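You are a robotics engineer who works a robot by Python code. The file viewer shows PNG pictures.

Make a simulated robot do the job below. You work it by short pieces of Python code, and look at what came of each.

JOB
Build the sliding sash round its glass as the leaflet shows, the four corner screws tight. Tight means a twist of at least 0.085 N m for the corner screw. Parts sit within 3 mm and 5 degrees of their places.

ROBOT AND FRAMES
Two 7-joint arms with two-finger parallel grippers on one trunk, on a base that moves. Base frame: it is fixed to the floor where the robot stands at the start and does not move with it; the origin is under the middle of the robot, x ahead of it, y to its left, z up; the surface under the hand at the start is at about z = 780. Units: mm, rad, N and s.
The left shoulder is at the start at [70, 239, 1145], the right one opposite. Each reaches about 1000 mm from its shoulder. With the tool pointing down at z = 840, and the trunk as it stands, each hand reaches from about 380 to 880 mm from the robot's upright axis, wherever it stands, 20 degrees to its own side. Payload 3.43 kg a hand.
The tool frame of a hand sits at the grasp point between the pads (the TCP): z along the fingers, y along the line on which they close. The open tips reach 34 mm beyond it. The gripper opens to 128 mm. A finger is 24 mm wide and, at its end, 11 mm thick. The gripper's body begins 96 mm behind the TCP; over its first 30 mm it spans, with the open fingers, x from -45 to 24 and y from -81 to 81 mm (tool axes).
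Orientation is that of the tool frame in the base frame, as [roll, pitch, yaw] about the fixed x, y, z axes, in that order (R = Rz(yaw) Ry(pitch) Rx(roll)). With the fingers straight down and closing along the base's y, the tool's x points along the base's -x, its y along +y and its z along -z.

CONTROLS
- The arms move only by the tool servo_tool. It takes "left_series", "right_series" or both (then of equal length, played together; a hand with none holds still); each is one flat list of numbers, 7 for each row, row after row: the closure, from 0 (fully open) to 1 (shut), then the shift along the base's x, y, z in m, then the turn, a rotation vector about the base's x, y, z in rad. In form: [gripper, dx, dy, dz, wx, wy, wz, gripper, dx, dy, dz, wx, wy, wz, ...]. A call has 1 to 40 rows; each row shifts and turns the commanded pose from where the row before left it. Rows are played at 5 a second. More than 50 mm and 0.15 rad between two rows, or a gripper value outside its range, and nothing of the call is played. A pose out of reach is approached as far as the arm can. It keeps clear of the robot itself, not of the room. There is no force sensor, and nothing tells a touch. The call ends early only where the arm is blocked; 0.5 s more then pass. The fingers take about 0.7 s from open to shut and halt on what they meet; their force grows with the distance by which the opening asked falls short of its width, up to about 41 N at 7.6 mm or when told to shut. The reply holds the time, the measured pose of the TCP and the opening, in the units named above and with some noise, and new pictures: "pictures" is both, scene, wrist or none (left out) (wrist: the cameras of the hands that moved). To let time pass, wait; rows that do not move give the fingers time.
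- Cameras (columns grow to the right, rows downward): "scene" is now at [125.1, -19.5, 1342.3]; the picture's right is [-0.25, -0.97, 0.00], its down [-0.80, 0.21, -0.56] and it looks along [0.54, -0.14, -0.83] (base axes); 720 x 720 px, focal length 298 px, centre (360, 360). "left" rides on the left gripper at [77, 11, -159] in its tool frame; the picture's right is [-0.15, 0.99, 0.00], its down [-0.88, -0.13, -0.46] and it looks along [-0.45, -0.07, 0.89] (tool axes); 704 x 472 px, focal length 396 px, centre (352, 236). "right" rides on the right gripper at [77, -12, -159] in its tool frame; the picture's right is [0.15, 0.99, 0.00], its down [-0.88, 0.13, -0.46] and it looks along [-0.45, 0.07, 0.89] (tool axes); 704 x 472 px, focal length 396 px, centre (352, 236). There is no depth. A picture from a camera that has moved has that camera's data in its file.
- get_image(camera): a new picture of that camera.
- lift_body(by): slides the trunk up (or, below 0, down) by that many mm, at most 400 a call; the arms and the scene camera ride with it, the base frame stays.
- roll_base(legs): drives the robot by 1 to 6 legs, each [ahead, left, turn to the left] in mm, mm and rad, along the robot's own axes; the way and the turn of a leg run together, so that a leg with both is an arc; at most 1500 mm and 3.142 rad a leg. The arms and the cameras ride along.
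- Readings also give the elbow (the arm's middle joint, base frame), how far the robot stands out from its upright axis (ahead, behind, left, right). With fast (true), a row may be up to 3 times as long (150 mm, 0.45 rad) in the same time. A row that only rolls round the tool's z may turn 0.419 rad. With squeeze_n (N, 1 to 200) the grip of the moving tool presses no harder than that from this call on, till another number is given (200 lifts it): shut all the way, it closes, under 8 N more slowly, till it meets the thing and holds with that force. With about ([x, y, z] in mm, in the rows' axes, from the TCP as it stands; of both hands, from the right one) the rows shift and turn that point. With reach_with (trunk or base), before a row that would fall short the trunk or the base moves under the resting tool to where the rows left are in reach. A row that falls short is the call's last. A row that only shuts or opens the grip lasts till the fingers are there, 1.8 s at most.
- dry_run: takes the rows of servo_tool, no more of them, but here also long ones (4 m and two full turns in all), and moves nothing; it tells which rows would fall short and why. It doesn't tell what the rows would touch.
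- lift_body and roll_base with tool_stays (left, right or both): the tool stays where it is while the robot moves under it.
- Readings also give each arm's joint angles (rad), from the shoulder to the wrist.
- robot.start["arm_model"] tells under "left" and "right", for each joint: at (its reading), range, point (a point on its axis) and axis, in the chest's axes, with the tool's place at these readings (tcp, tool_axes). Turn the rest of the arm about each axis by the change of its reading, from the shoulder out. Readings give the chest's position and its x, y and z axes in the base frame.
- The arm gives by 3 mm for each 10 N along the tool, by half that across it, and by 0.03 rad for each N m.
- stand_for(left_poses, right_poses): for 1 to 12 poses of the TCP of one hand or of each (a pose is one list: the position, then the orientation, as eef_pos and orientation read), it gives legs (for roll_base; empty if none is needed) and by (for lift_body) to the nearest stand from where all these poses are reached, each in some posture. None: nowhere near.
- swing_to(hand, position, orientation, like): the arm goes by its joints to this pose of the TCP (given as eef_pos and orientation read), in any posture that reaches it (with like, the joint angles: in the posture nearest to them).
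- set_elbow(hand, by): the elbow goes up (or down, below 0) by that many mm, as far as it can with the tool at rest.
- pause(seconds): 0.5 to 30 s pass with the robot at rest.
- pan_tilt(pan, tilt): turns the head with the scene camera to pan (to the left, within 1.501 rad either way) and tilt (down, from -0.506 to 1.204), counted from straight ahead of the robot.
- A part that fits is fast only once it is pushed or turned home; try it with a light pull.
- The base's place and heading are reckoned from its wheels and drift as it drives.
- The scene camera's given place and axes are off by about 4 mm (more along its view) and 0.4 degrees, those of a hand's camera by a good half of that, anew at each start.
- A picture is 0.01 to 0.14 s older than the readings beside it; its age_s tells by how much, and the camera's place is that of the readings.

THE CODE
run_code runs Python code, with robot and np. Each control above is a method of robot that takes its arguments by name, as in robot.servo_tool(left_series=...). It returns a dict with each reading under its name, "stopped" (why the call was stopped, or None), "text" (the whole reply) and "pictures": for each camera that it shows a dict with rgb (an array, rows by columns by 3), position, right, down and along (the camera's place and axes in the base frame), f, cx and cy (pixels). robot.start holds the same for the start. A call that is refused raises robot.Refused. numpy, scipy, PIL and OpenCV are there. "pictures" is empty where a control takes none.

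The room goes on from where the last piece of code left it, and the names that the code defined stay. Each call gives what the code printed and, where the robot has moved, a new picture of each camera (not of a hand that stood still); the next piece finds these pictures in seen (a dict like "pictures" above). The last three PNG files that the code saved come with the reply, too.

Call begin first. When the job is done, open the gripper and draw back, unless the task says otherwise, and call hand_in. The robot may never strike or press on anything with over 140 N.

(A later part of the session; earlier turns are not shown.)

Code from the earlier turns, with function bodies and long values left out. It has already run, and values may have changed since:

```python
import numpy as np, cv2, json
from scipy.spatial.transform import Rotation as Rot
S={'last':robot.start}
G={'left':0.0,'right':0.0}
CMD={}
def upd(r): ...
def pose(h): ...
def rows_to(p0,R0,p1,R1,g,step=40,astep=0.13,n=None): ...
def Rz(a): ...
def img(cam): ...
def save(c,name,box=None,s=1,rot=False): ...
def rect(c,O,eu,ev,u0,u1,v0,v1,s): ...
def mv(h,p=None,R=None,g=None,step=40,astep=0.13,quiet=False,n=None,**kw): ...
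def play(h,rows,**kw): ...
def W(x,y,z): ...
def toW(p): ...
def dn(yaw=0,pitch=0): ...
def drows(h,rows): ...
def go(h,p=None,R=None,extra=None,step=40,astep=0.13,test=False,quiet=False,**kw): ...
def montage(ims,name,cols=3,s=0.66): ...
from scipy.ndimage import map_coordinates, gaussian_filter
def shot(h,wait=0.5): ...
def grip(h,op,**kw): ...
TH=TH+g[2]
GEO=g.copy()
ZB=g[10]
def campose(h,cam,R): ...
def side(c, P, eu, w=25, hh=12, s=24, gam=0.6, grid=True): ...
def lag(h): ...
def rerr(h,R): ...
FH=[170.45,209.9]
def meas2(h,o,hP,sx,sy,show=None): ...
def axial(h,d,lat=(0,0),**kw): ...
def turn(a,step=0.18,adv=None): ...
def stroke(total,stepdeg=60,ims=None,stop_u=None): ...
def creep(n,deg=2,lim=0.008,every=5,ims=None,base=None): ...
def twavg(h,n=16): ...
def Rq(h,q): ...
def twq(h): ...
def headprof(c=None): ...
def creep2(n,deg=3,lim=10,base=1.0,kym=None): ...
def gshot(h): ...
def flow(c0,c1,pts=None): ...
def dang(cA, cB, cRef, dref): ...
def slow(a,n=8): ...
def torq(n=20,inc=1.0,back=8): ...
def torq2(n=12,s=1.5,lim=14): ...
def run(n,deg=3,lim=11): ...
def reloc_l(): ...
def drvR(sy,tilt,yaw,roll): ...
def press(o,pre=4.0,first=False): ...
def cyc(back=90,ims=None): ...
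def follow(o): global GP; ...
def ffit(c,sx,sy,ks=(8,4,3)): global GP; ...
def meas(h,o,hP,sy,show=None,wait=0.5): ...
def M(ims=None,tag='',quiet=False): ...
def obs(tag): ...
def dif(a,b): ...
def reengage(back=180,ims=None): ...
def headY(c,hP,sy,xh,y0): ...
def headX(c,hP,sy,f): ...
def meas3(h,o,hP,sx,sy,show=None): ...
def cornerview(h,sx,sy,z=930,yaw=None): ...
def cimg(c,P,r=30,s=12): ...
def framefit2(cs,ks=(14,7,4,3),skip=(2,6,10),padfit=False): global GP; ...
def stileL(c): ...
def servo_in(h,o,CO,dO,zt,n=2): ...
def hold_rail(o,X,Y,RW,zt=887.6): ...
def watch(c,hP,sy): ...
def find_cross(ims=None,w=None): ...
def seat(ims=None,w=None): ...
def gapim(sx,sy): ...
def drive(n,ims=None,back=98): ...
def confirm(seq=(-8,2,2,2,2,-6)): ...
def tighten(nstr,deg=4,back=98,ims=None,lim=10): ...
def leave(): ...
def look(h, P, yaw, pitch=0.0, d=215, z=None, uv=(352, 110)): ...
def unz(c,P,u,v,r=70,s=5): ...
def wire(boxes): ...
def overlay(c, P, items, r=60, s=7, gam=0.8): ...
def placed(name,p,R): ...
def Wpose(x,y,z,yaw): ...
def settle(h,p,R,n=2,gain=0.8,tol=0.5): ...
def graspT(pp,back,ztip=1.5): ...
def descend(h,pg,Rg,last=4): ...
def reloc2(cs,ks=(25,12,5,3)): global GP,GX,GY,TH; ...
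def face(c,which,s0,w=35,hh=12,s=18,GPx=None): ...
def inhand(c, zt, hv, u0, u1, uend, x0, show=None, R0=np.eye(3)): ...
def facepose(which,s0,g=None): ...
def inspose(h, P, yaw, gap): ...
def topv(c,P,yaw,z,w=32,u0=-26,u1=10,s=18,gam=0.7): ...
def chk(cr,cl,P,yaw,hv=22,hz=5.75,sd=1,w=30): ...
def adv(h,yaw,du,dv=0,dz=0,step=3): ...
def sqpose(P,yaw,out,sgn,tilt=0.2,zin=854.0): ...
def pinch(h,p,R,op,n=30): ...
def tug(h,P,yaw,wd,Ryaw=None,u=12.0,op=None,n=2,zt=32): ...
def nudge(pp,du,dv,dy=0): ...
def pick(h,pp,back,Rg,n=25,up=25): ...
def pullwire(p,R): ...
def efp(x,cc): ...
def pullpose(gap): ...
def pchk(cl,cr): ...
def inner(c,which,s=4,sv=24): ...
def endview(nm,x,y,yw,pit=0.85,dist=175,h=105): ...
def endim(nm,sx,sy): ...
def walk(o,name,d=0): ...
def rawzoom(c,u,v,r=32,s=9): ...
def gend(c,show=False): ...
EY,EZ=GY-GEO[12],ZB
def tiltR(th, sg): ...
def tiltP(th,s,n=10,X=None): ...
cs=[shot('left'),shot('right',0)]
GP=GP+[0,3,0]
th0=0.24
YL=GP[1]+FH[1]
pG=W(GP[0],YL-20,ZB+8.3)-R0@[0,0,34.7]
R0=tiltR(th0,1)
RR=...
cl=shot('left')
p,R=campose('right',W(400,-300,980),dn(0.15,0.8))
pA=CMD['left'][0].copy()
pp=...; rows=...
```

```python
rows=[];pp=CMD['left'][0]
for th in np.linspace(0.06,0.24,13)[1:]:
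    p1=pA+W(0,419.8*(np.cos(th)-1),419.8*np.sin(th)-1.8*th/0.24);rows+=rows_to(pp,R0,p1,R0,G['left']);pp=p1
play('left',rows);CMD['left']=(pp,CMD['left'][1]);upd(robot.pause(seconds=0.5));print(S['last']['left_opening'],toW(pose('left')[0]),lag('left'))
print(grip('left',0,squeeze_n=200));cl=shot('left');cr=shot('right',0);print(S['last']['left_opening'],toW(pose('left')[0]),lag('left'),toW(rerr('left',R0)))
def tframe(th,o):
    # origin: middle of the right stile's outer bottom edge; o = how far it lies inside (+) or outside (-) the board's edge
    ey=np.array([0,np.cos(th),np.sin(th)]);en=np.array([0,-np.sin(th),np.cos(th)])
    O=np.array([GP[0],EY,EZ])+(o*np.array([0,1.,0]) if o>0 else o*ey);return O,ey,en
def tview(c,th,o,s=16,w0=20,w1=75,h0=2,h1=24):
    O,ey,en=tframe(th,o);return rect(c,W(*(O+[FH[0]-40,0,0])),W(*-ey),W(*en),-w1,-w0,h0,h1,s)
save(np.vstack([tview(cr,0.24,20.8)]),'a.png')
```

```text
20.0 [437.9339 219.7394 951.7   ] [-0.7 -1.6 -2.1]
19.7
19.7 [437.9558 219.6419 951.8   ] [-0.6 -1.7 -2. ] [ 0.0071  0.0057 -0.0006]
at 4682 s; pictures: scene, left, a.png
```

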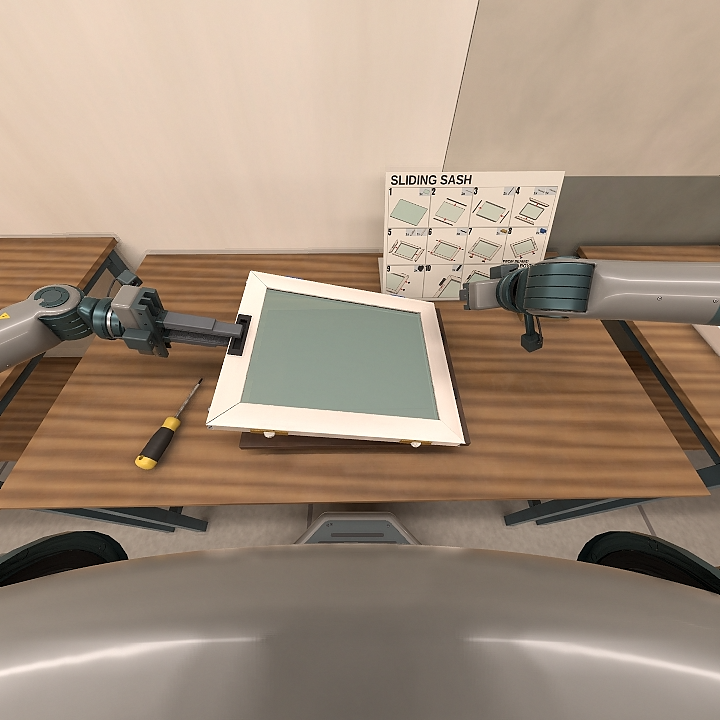

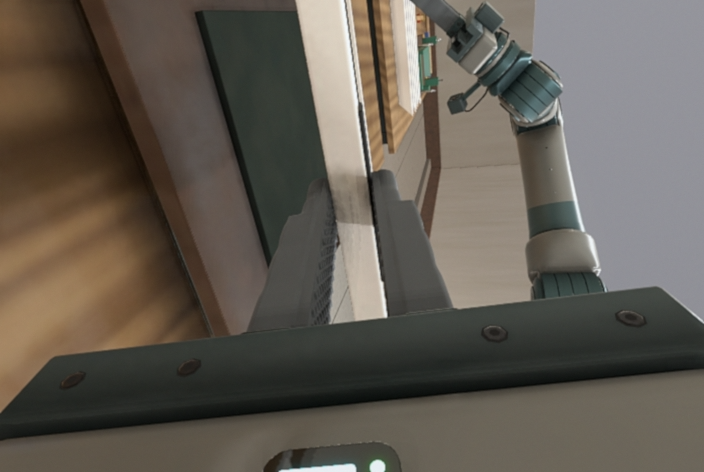

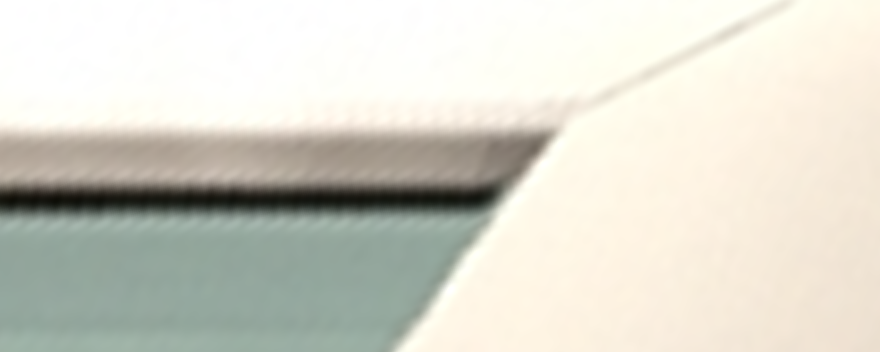

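```python
print(GP,EY,EZ,toW(pA),toW(pG))
```

```text
[437.9038   9.6042  -0.0032] -221.14625357516113 839.4592076914005 [438.5843 233.3714 855.781 ] [438.1219 233.1684 856.0075]
at 4682 s; pictures: none, as the robot has not moved
```

```python
cl=shot('left');cr=shot('right');sc=img('scene')
save(cl,'l.png');save(cr,'r.png');save(sc,'s.png')
print(toW(pose('left')[0]),toW(CMD['left'][0]),S['last']['left_opening'],G)
print(rerr('left') if 'rerr' in globals() else '')
print(GEO)
```

```text
[438.151  219.6858 951.8   ] [438.5843 221.3391 953.7685] 19.7 {'left': 1.0, 'right': 1.0}
Traceback (most recent call last):
  File "code408", line 4, in <module>
    print(rerr('left') if 'rerr' in globals() else '')
          ~~~~^^^^^^^^
TypeError: rerr() missing 1 required positional argument: 'R'
at 4686 s; pictures: scene, l.png, r.png, s.png
```

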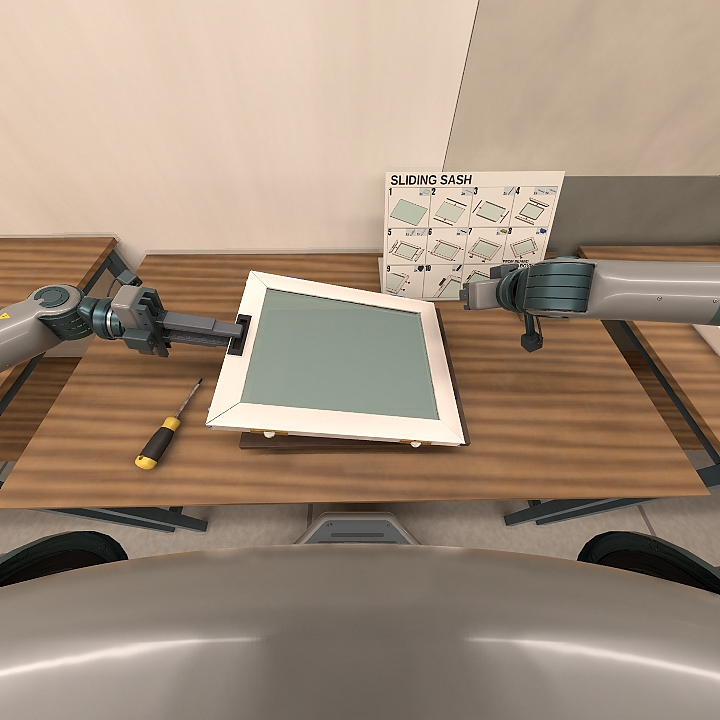

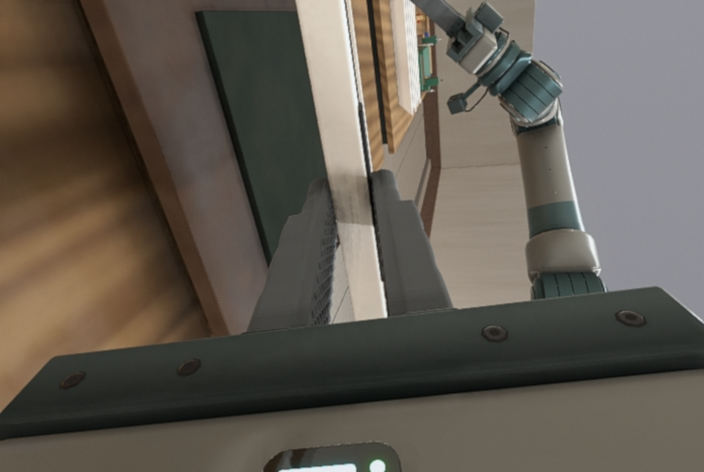

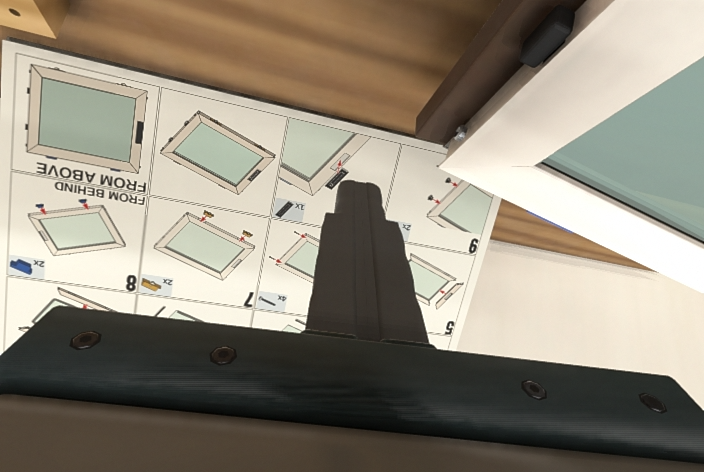

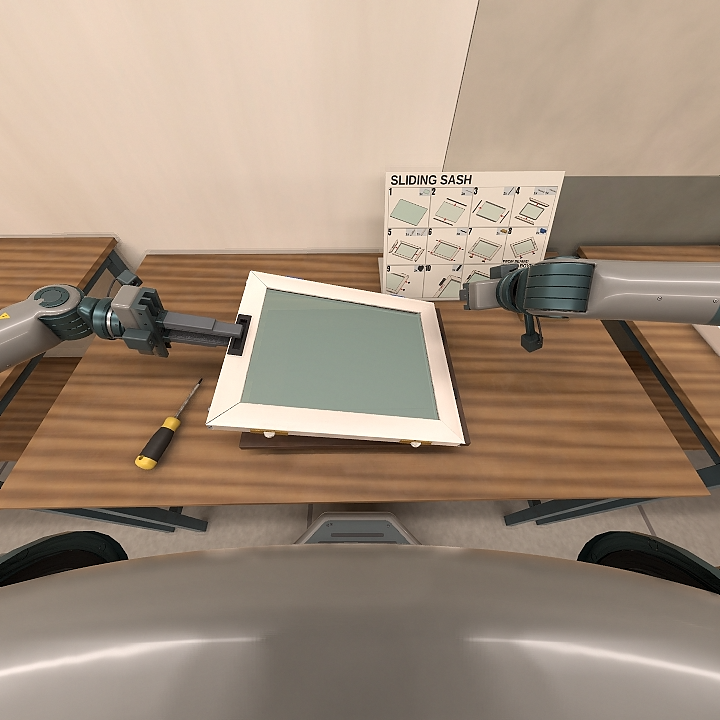

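```python
def Rxw(th): return Rz(TH)@Rot.from_rotvec([th,0,0]).as_matrix()@Rz(-TH)
def rcam(th,o,s=62,n=130,dx=175,yaw=0.0,pit=0.85,lean=None):
    O,ey,en=tframe(th,o);C=O+[FH[0]-40-dx,0,0]+s*ey+n*en
    return campose('right',W(*C),Rxw(th if lean is None else lean)@dn(yaw,pit))
p,R=rcam(0.24,20.8)
print(toW(p),toW(CMD['right'][0]))
go('right',p+W(0,0,15),R,extra=0,test=True)
go('right',p+W(0,0,15),R,extra=0);go('right',p,R,extra=0)
cr=shot('right');save(cr,'r.png');save(tview(cr,0.24,20.8),'t.png')
```

```text
[ 564.5364 -146.4306  937.9522] [ 564.6594 -261.1753  924.3574]
ok extra 0
right W [ 564.3 -147.7  951.6] err [-0.2 -1.2 -1.4] [-0.002  0.003  0.005] q [ 1.47  0.74 -1.65  2.37 -2.6   1.42 -1.32] t 4688.8
right W [ 564.6 -148.4  937. ] err [ 0. -2. -1.] [-0.003  0.004  0.004] q [ 1.44  0.74 -1.66  2.36 -2.64  1.4  -1.32] t 4690.2
at 4691 s; pictures: scene, right, r.png, t.png
```

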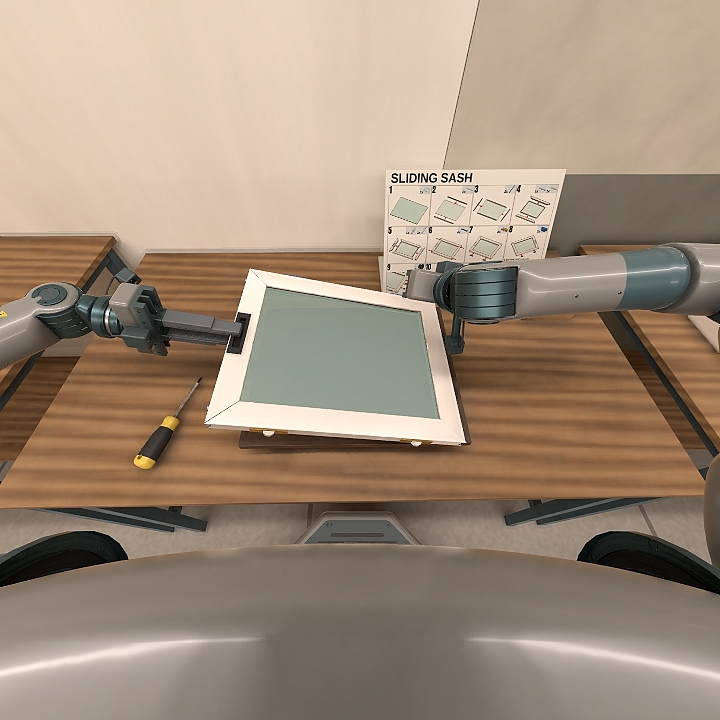

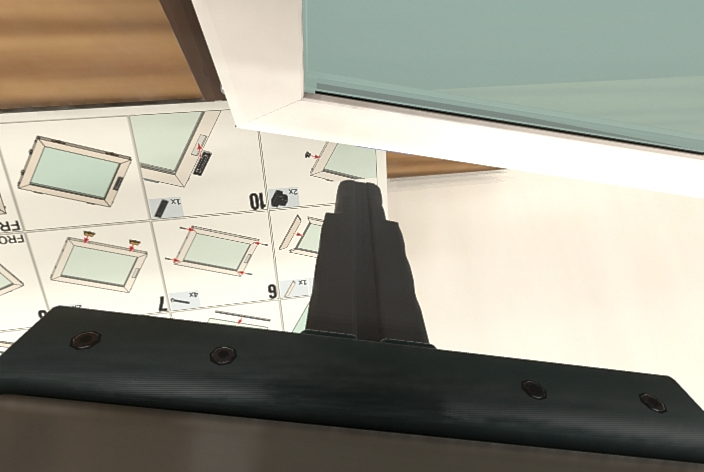

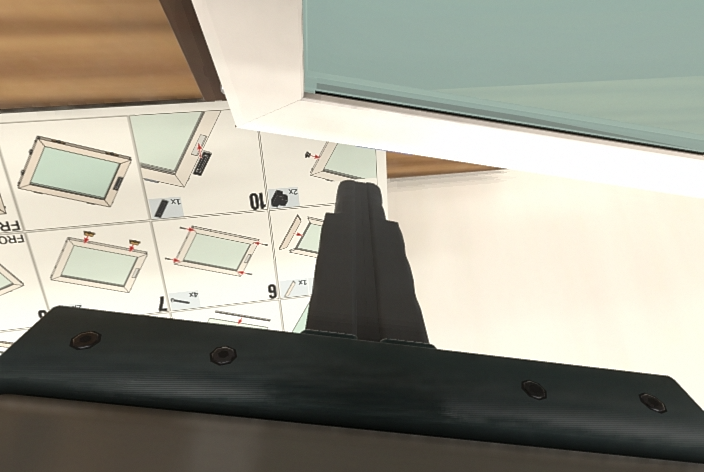

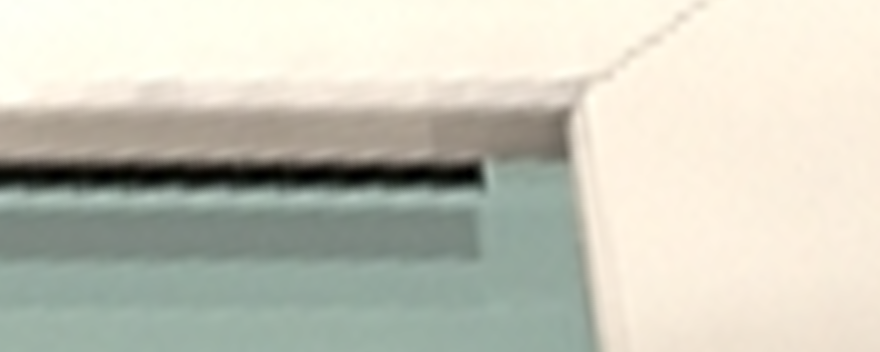

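```python
p,R=rcam(0.24,20.8,s=85)
go('right',p,R,extra=0)
def gm(c,th,o,s=16):
    im=tview(c,th,o,s=s,w0=15,w1=85,h0=-4,h1=30);g=im.astype(float).mean(2)
    gs=gaussian_filter(g,3)
    r0=gs[:,40:200].mean(1).argmin()
    # follow the dark line to its end
    r1=r0-25+gs[r0-25:r0+26,330:450].mean(1).argmin()
    row=g[r1-5:r1+6].mean(0);d=np.diff(gaussian_filter(row,4))
    i=300+np.argmax(gaussian_filter(row,4)[300:]>75);i=i-12+d[i-12:i+13].argmax()
    w=np.maximum(d[i-12:i+13]-0.5*d[i],0);e=(i+w@np.arange(-12,13)/w.sum())/s
    row2=g[r1-50:r1-28].mean(0);d=np.diff(gaussian_filter(row2,4));j0=max(i-60,0);j=j0+d[j0:i+220].argmax()
    w=np.maximum(d[j-12:j+13]-0.5*d[j],0);k=(j+w@np.arange(-12,13)/w.sum())/s
    im=im.copy();cv2.line(im,(int(e*s),r1+20),(int(e*s),r1+60),(255,0,0),2);cv2.line(im,(int(k*s),r1-100),(int(k*s),r1-60),(0,0,255),2)
    cv2.putText(im,'%.2f'%(k-e),(10,40),0,1.2,(255,0,0),2)
    return k-e,85-k,30-r1/s,im
ims=[]
for w in (0.5,3,20):
    cr=shot('right',w);a=gm(cr,0.24,20.8);print(np.round(a[:3],2));ims.append(a[3])
montage(ims,'t.png',cols=1,s=0.7)
```

```text
right W [ 565.9 -125.3  942.7] err [ 1.4 -1.2 -0.7] [-0.005  0.005  0.002] q [ 1.45  0.68 -1.65  2.35 -2.62  1.45 -1.3 ] t 4693.4
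[ 5.81 39.45 13.12]
[ 5.73 39.45 13.12]
[ 5.68 39.5  13.12]
at 4717 s; pictures: scene, right, t.png
```

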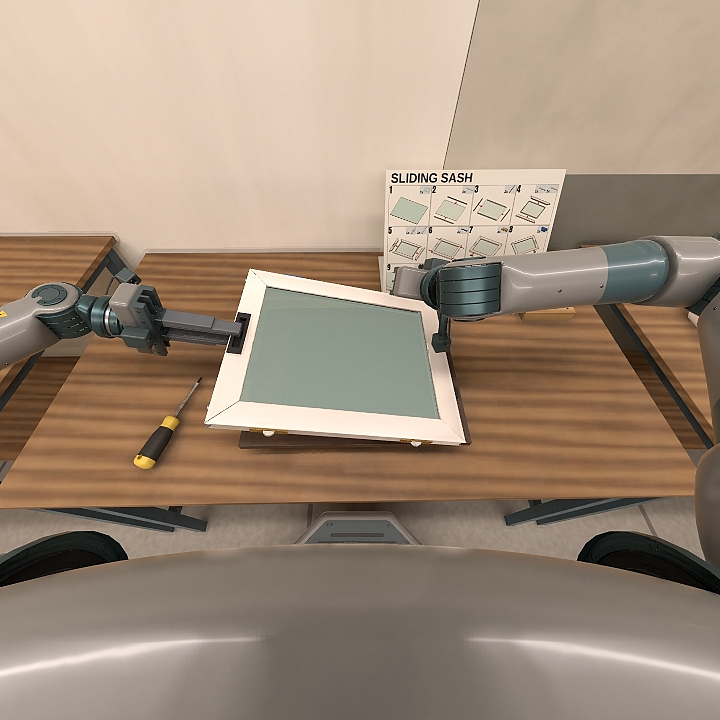

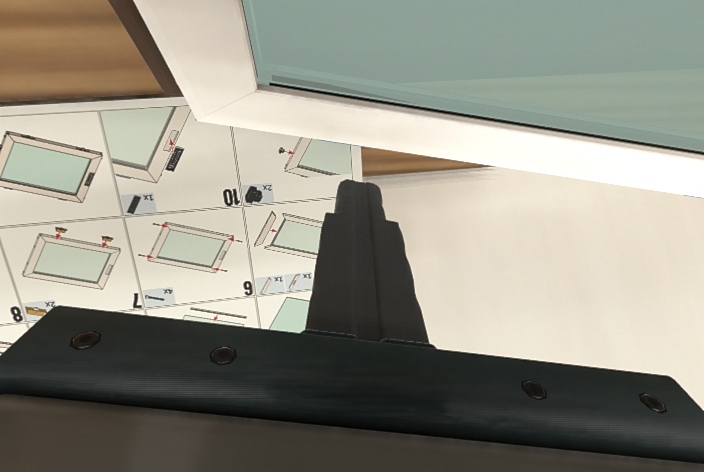

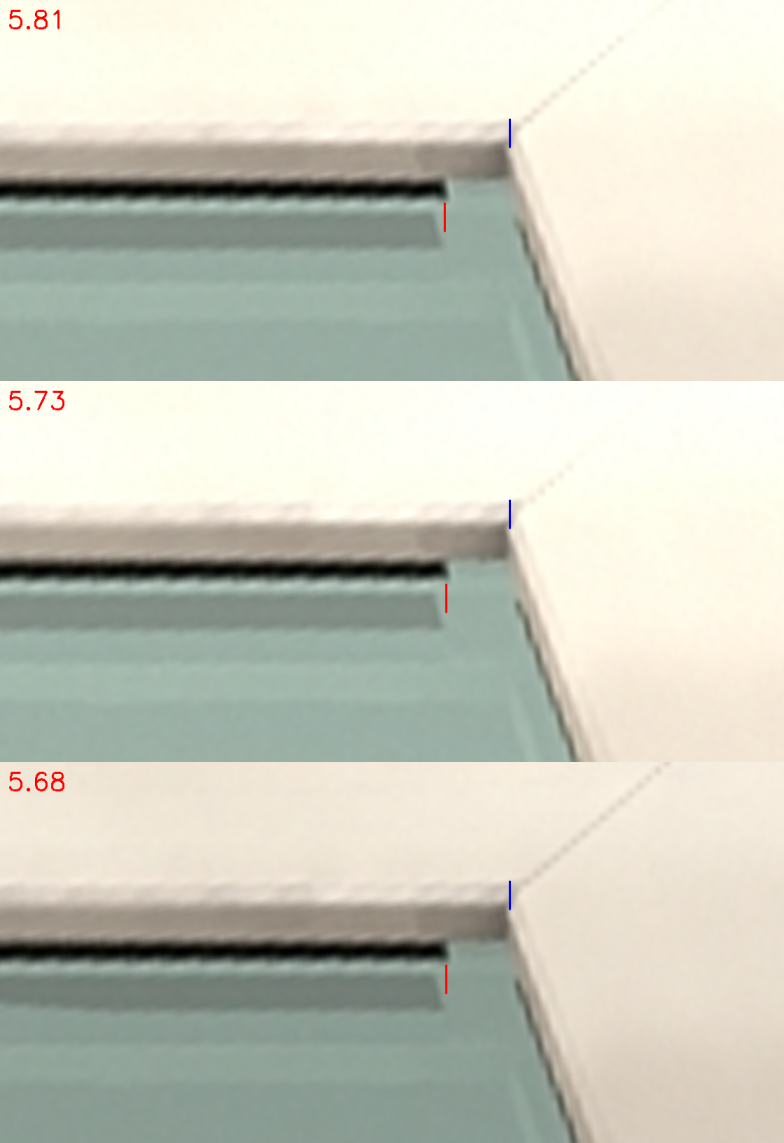

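```python
pm=toW(pose('left')[0]);print(pm, toW(tiltP(0.24,436.8,X=GP[0]))+[0,20.8,0])
off=CMD['left'][0]-(tiltP(0.24,436.8,X=GP[0])+W(0,20.8,0));print('off',toW(off))
go('left',tiltP(0.24,436.8,X=GP[0])+off,R0,extra=0,step=2.5)
go('left',tiltP(0.24,430.8,X=GP[0])+off,R0,extra=0,step=1.5)
print(S['last']['left_opening'])
p,R=rcam(0.24,-6,s=85)
go('right',p,R,extra=0)
cr=shot('right');a=gm(cr,0.24,-6);print(np.round(a[:3],2));save(a[3],'t.png')
```

```text
[439.2216 220.8493 952.1   ] [437.9038 221.5571 953.0011]
off [ 0.6805 -0.2181  0.7674]
left W [438.6 201.7 953.2] err [ 0.   1.2 -0.6] [ 0.006 -0.     0.   ] q [ 0.64  1.25 -0.88  2.03 -0.59  0.87  0.11] t 4721.6
left W [438.5 193.4 951.4] err [-0.1 -1.3 -0.9] [ 0.003  0.    -0.003] q [ 0.64  1.24 -0.89  2.04 -0.6   0.85  0.12] t 4722.6
19.7
right W [ 563.  -151.6  942.4] err [-1.5 -0.8  0.4] [-0.004  0.002  0.004] q [ 1.44  0.75 -1.66  2.37 -2.63  1.4  -1.33] t 4723.3
[ 5.89 38.25 13.69]
at 4724 s; pictures: scene, right, left, t.png
```

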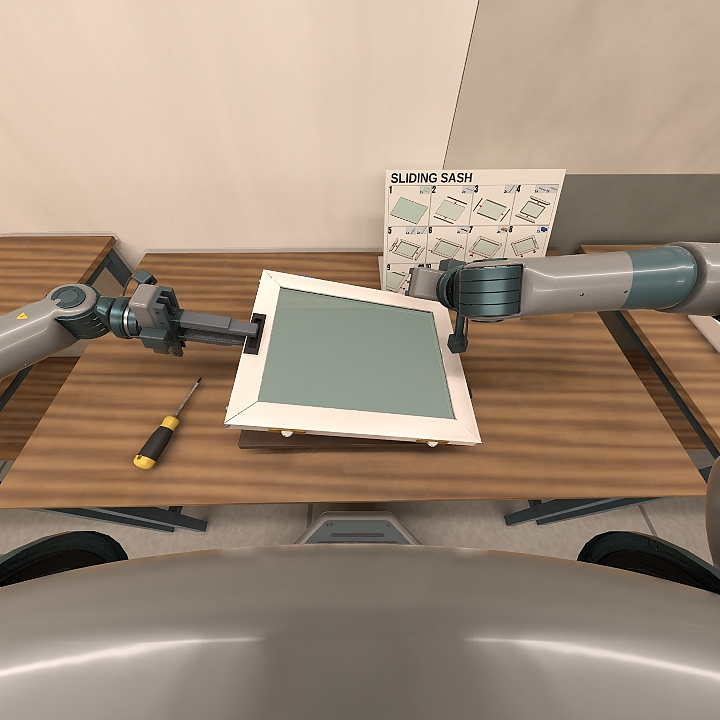

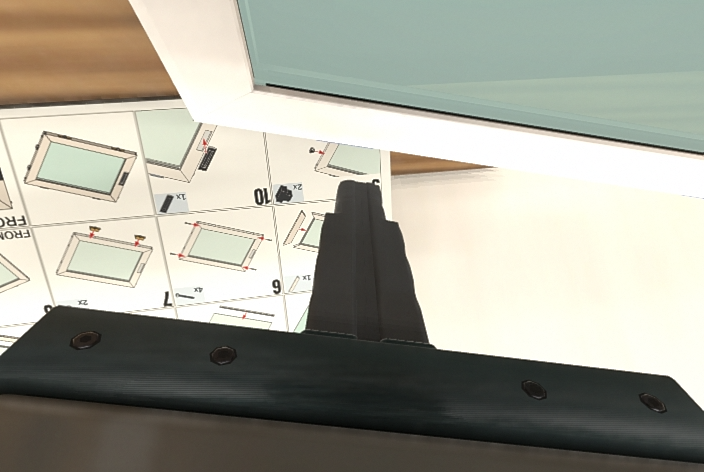

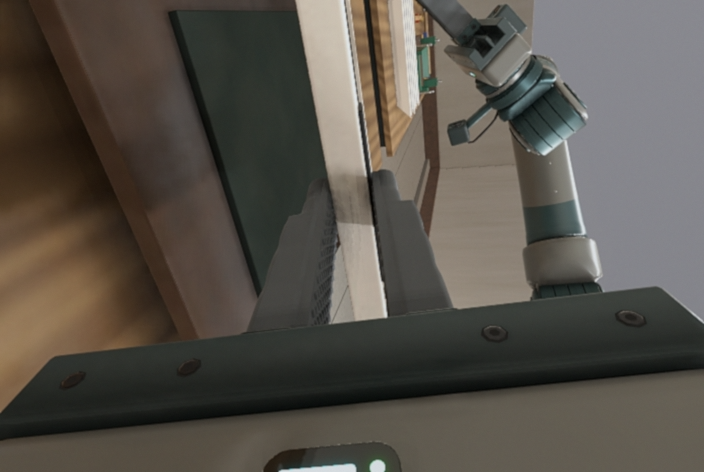

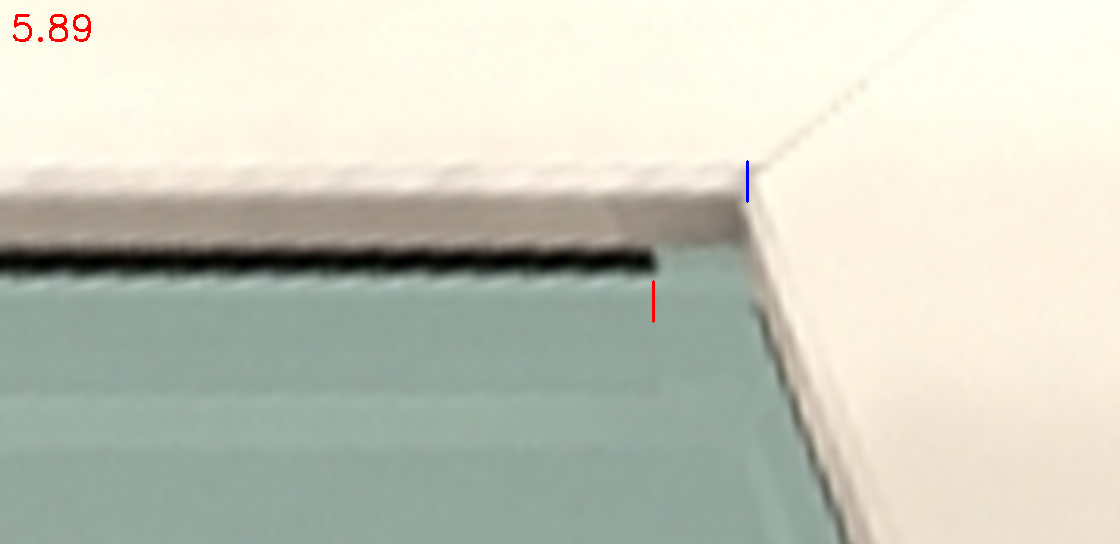

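```python
cr=shot('right',2)
save(cr,'t.png',box=(230,40,704,180),s=4)
save(tview(cr,0.24,-6,s=6,w0=20,w1=300,h0=-15,h1=30),'t2.png')
```

```text
at 4728 s; pictures: scene, t.png, t2.png
```

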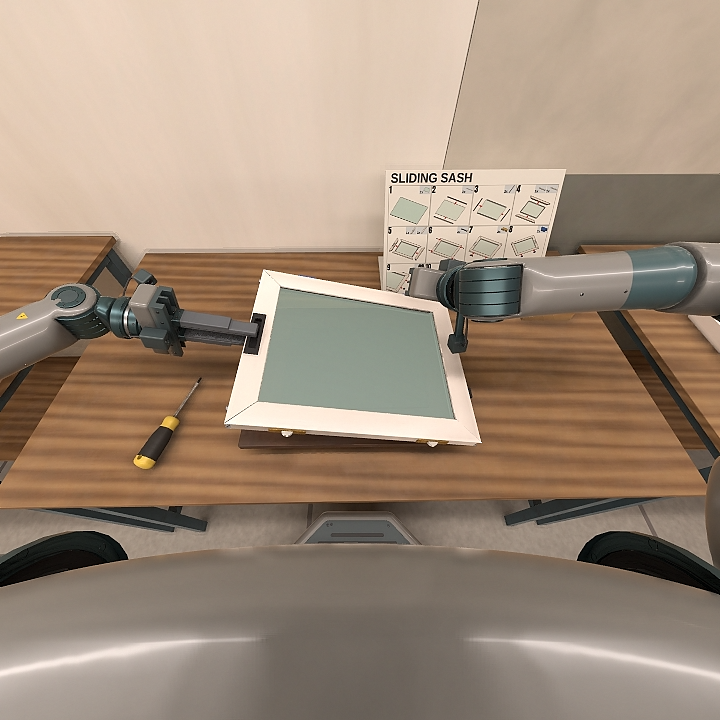

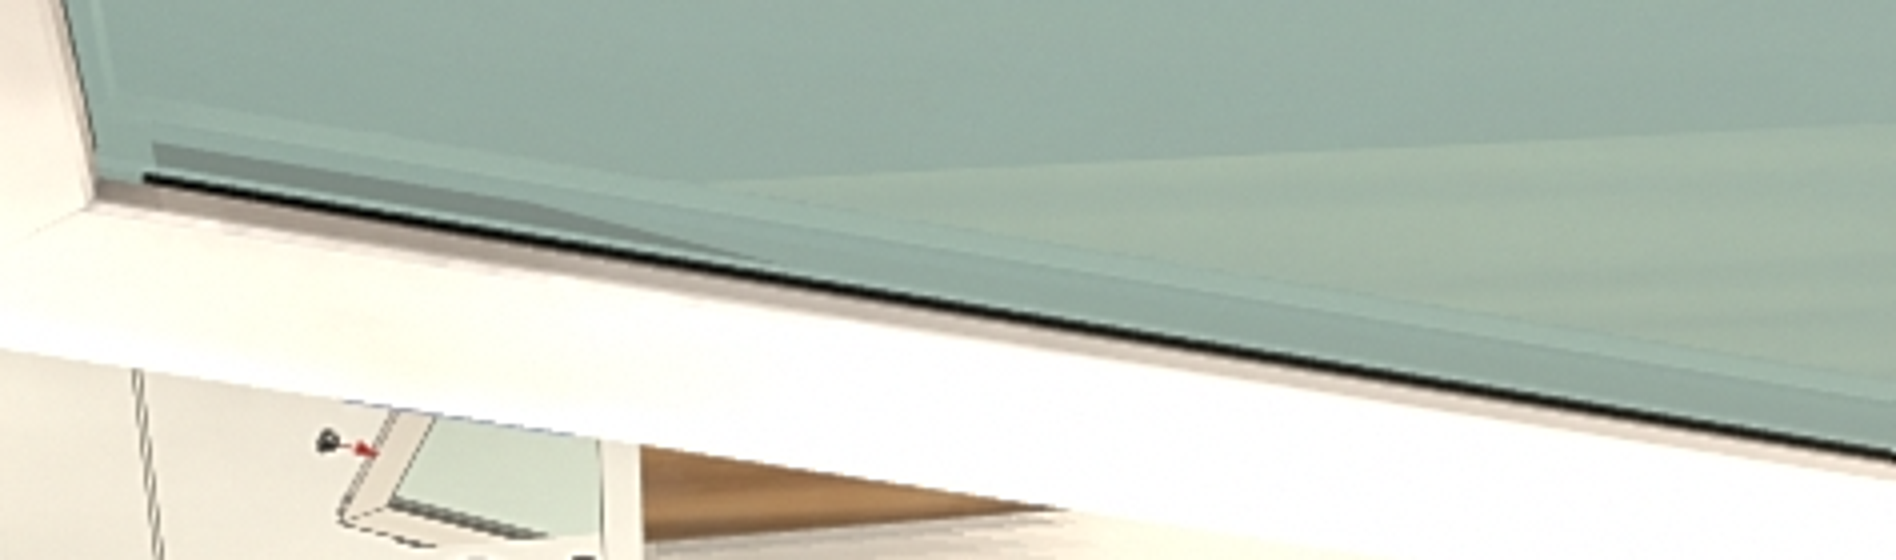

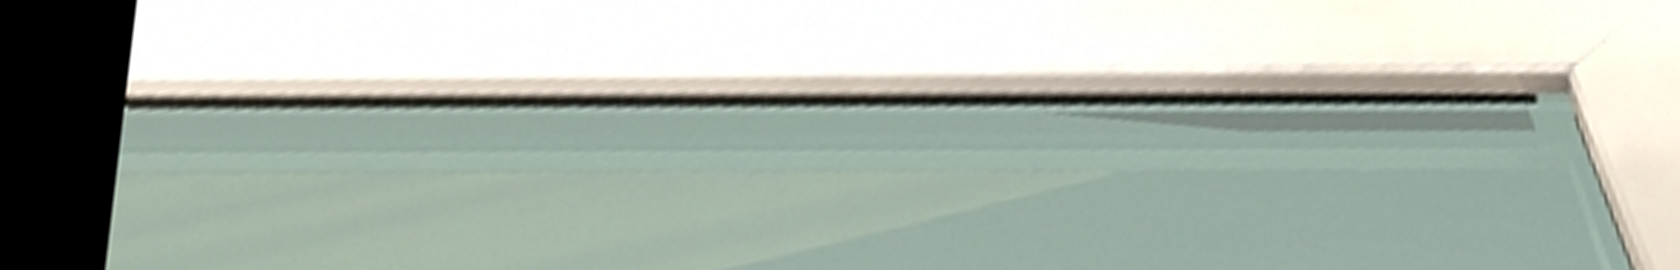

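```python
TS={'th':0.24,'cam':0.24,'log':[]}
OV=-6.5
def lp(th): return tiltP(th,430.8,X=GP[0])+off
def tilt_to(ths,n=None):
    rows=[];p,R=CMD['left']
    for th in ths:
        p1,R1=lp(th),tiltR(th,1);rows+=rows_to(p,R,p1,R1,1.0,step=20,astep=0.045,n=n);p,R=p1,R1
    t=drows('left',rows);assert 'every row is in reach' in t,t
    r=play('left',rows);CMD['left']=(p,R);TS['th']=ths[-1]
    if r.get('stopped') or 'out of reach' in r['text']: print(r['text']);raise RuntimeError('short')
    assert r['left_opening']>18,r['left_opening']
    return r
def recam(th):
    p,R=rcam(th+0.02,OV,s=85);go('right',p,R,extra=0,quiet=True);TS['cam']=th
def pulses(t0,t1,dt=0.012,amp=0.035,g0=5.8,tol=0.5):
    for th in np.arange(t0,t1+1e-6,dt):
        if abs(th-amp-TS['cam'])>0.08: recam(th-amp)
        tilt_to([th,th-amp])
        c=shot('right',0);a=gm(c,TS['th'],OV);TS['log'].append((th,a[0]));TS['im']=a[3];TS['c']=c
        print('%.3f gap %.2f corner %.1f h %.1f lag'%(th,*a[:3]),lag('left'),S['last']['left_opening'])
        if abs(a[0]-g0)>tol: print('MOVED?');break
    save(TS['im'],'t.png')
pulses(0.28,0.52,dt=0.015)
```

```text
0.280 gap 5.73 corner 38.9 h 13.9 lag [ 0.9 -1.7 -1.1] 19.7
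0.295 gap 5.65 corner 38.8 h 14.2 lag [ 0.5 -2.3 -1.5] 19.7
0.310 gap 5.68 corner 38.7 h 14.4 lag [ 1.8 -1.5 -1.4] 19.7
0.325 gap 5.84 corner 38.6 h 14.4 lag [ 1.1 -1.6 -2.6] 19.7
0.340 gap 5.81 corner 38.6 h 14.2 lag [-0.1 -2.2 -2.6] 19.7
0.355 gap 5.55 corner 37.7 h 13.9 lag [ 0.3 -3.1 -0.8] 19.7
0.370 gap 5.51 corner 37.9 h 13.8 lag [-0.3 -1.9 -1. ] 19.7
0.385 gap 5.49 corner 37.9 h 13.8 lag [-0.3 -2.5 -1. ] 19.7
0.400 gap 4.94 corner 37.7 h 13.8 lag [ 0.  -1.2 -2.1] 19.7
MOVED?
at 4743 s; pictures: scene, right, left, t.png
```

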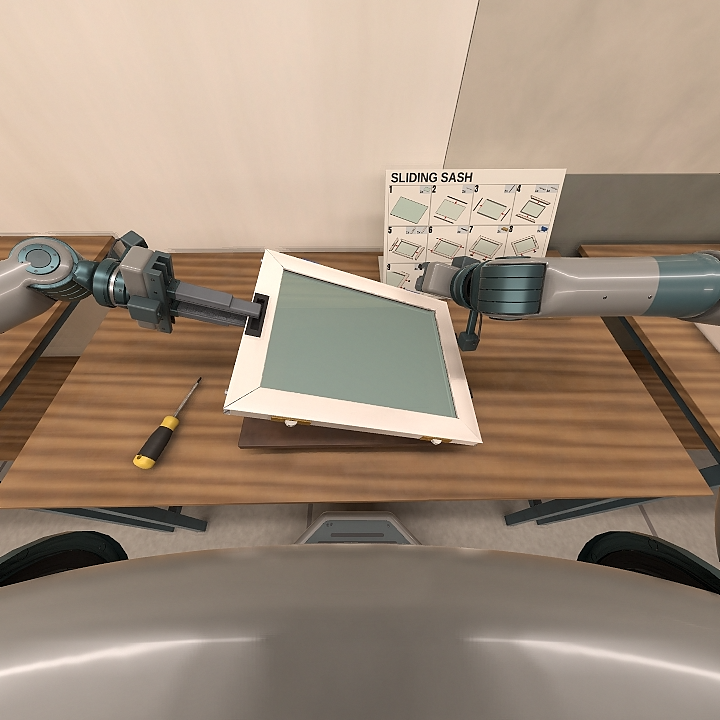

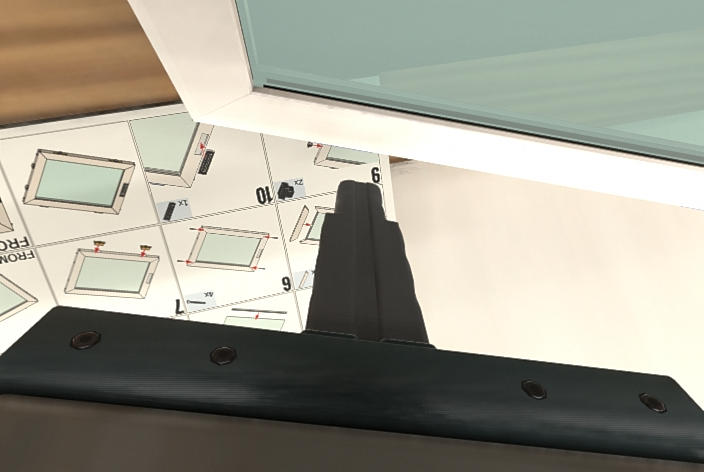

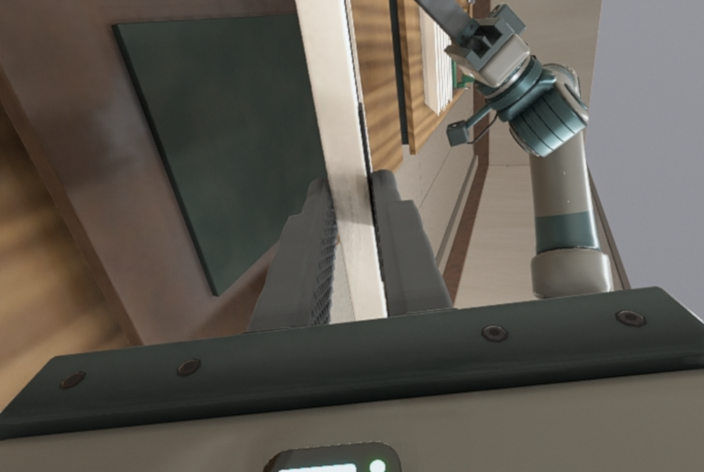

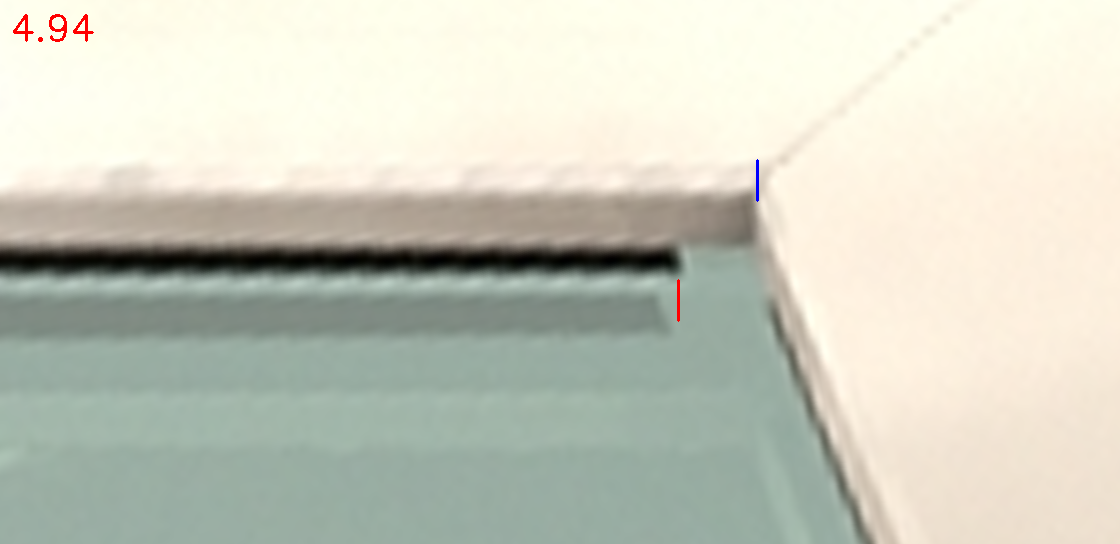

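```python
ims=[]
for w in (1,2):
    c=shot('right',w);a=gm(c,TS['th'],OV);print(np.round(a[:3],2));ims.append(a[3])
for i in range(2):
    tilt_to([0.40,0.365]);c=shot('right',0.5);a=gm(c,TS['th'],OV);print('pulse',np.round(a[:3],2));ims.append(a[3])
    if a[0]<2: break
montage(ims,'t.png',cols=2,s=0.7)
```

```text
[ 5.11 37.63 13.69]
[ 5.15 37.59 13.75]
pulse [ 5.04 37.71 13.69]
pulse [ 4.97 37.68 13.81]
at 4752 s; pictures: scene, t.png
```

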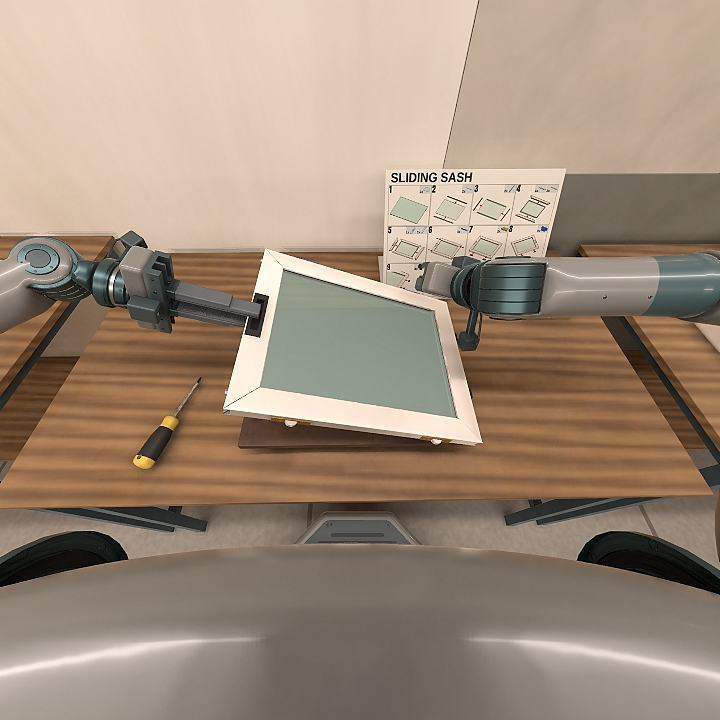

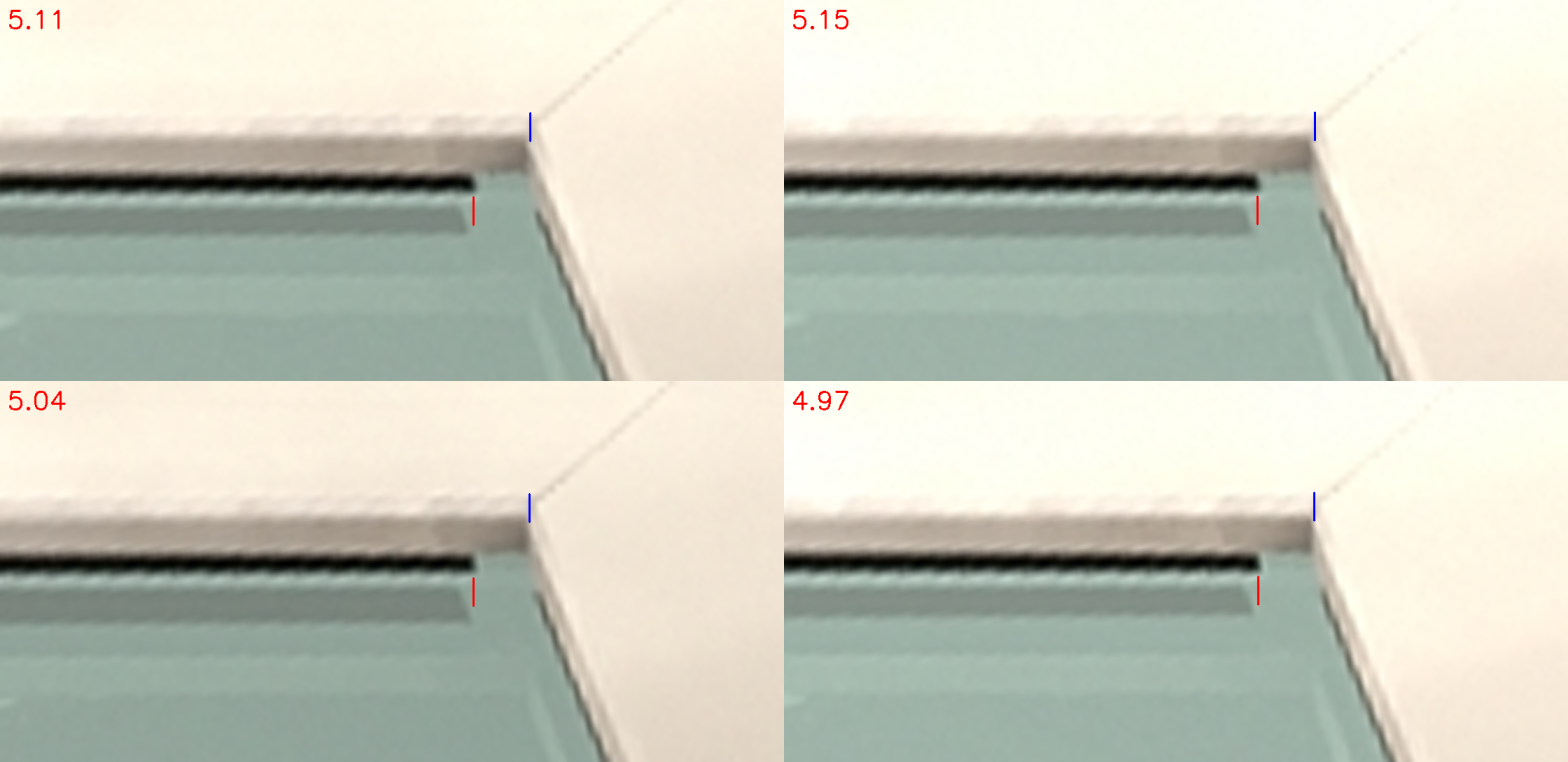

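```python
def creep(th,gprev,stop=1.6,n=14,dt=0.006,amp=0.04):
    ims=[]
    for i in range(n):
        if abs(th-amp-TS['cam'])>0.08: recam(th-amp)
        tilt_to([th,th-amp]);c=shot('right',0.5);a=gm(c,TS['th'],OV);TS['log'].append((th,a[0]));ims.append(a[3])
        print('%.3f gap %.2f corner %.1f h %.1f'%(th,*a[:3]))
        if a[0]<stop or a[0]>gprev+0.6: break
        if gprev-a[0]<0.3: th+=dt
        gprev=a[0]
    montage(ims[-4:],'t.png',cols=2,s=0.7);return th,a[0]
print(creep(0.406,5.0,stop=2.6))
```

```text
0.406 gap 4.38 corner 37.5 h 13.7
0.406 gap 2.99 corner 37.7 h 13.6
0.406 gap 3.03 corner 37.6 h 13.6
0.412 gap 2.02 corner 37.6 h 13.6
(0.41200000000000003, np.float64(2.0177896637873687))
at 4761 s; pictures: scene, t.png
```

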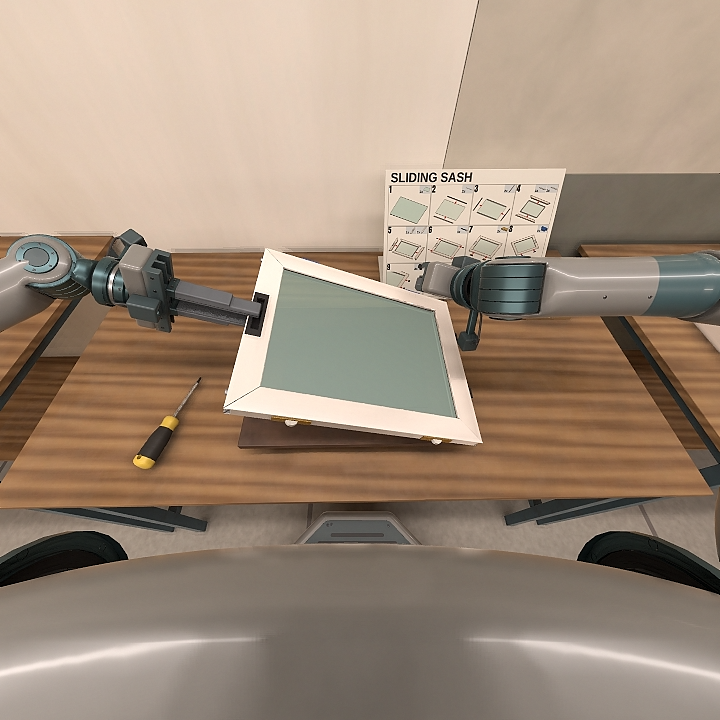

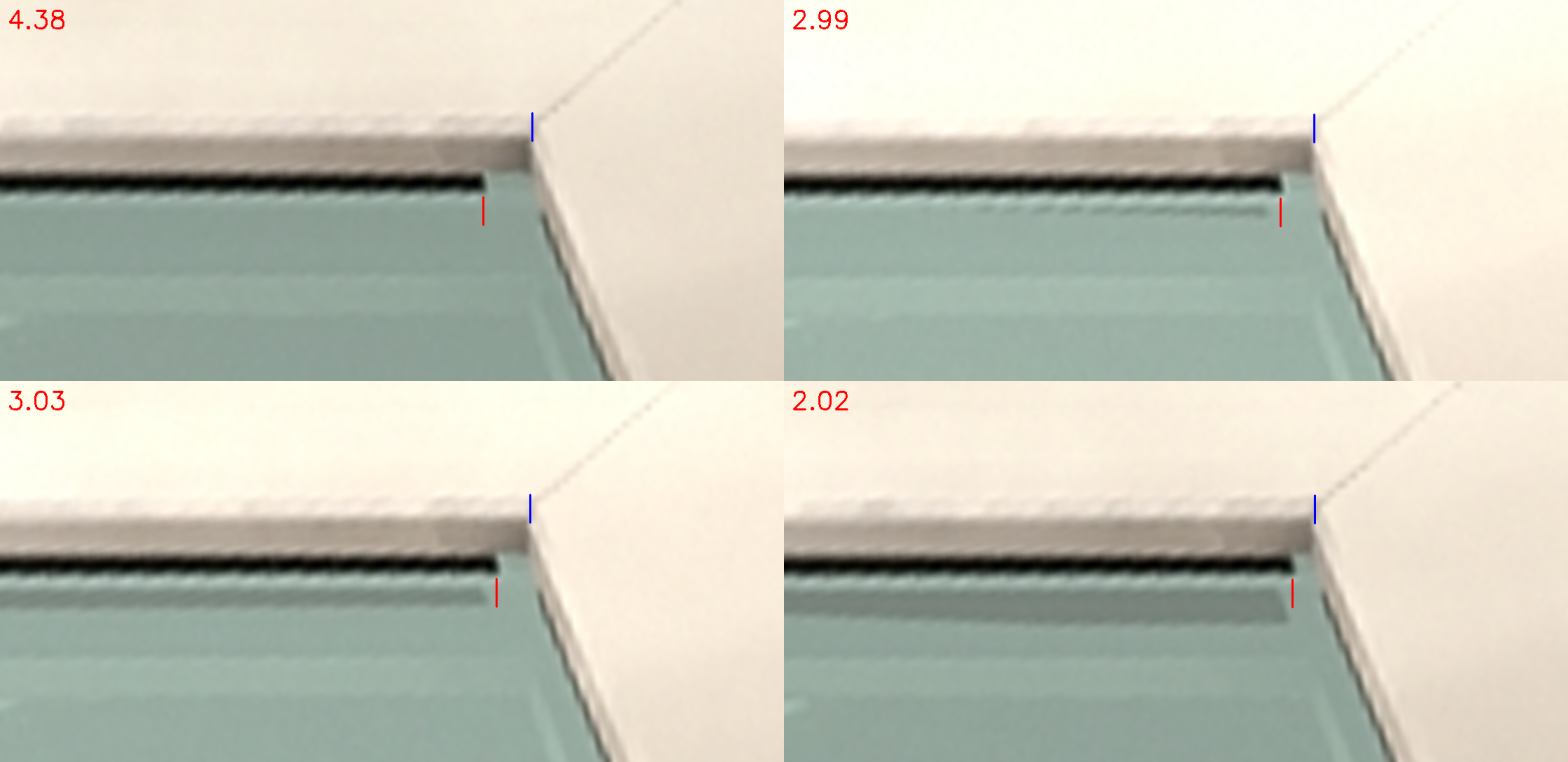

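```python
tilt_to([0.30],n=4)
def rcam_near(th,o,yaw,dist=175,n=130,pit=0.85):
    O,ey,en=tframe(th,o);ex=np.array([1.,0,0]);K=O-(FH[0]-40)*ex+45*ey
    d=np.cos(yaw)*ex+np.sin(yaw)*ey;C=K-dist*d+n*en
    return campose('right',W(*C),Rxw(th)@dn(yaw,pit))
for yw in (-2.9,-2.7,-2.5,-2.3):
    p,R=rcam_near(0.30,OV,yw);print(yw,toW(p).round(0));go('right',p+W(0,-10,40),R,test=True)
print(S['last']['right_joint angles'])
```

```text
-2.9 [ 314. -221.  926.]
ok extra 0
-2.7 [ 317. -219.  927.]
ok extra 0
-2.5 [ 319. -217.  927.]
ok extra 0
-2.3 [ 320. -215.  928.]
ok extra 0
[1.424, 0.827, -1.618, 2.375, -2.635, 1.297, -1.311]
at 4764 s; pictures: scene, left
```

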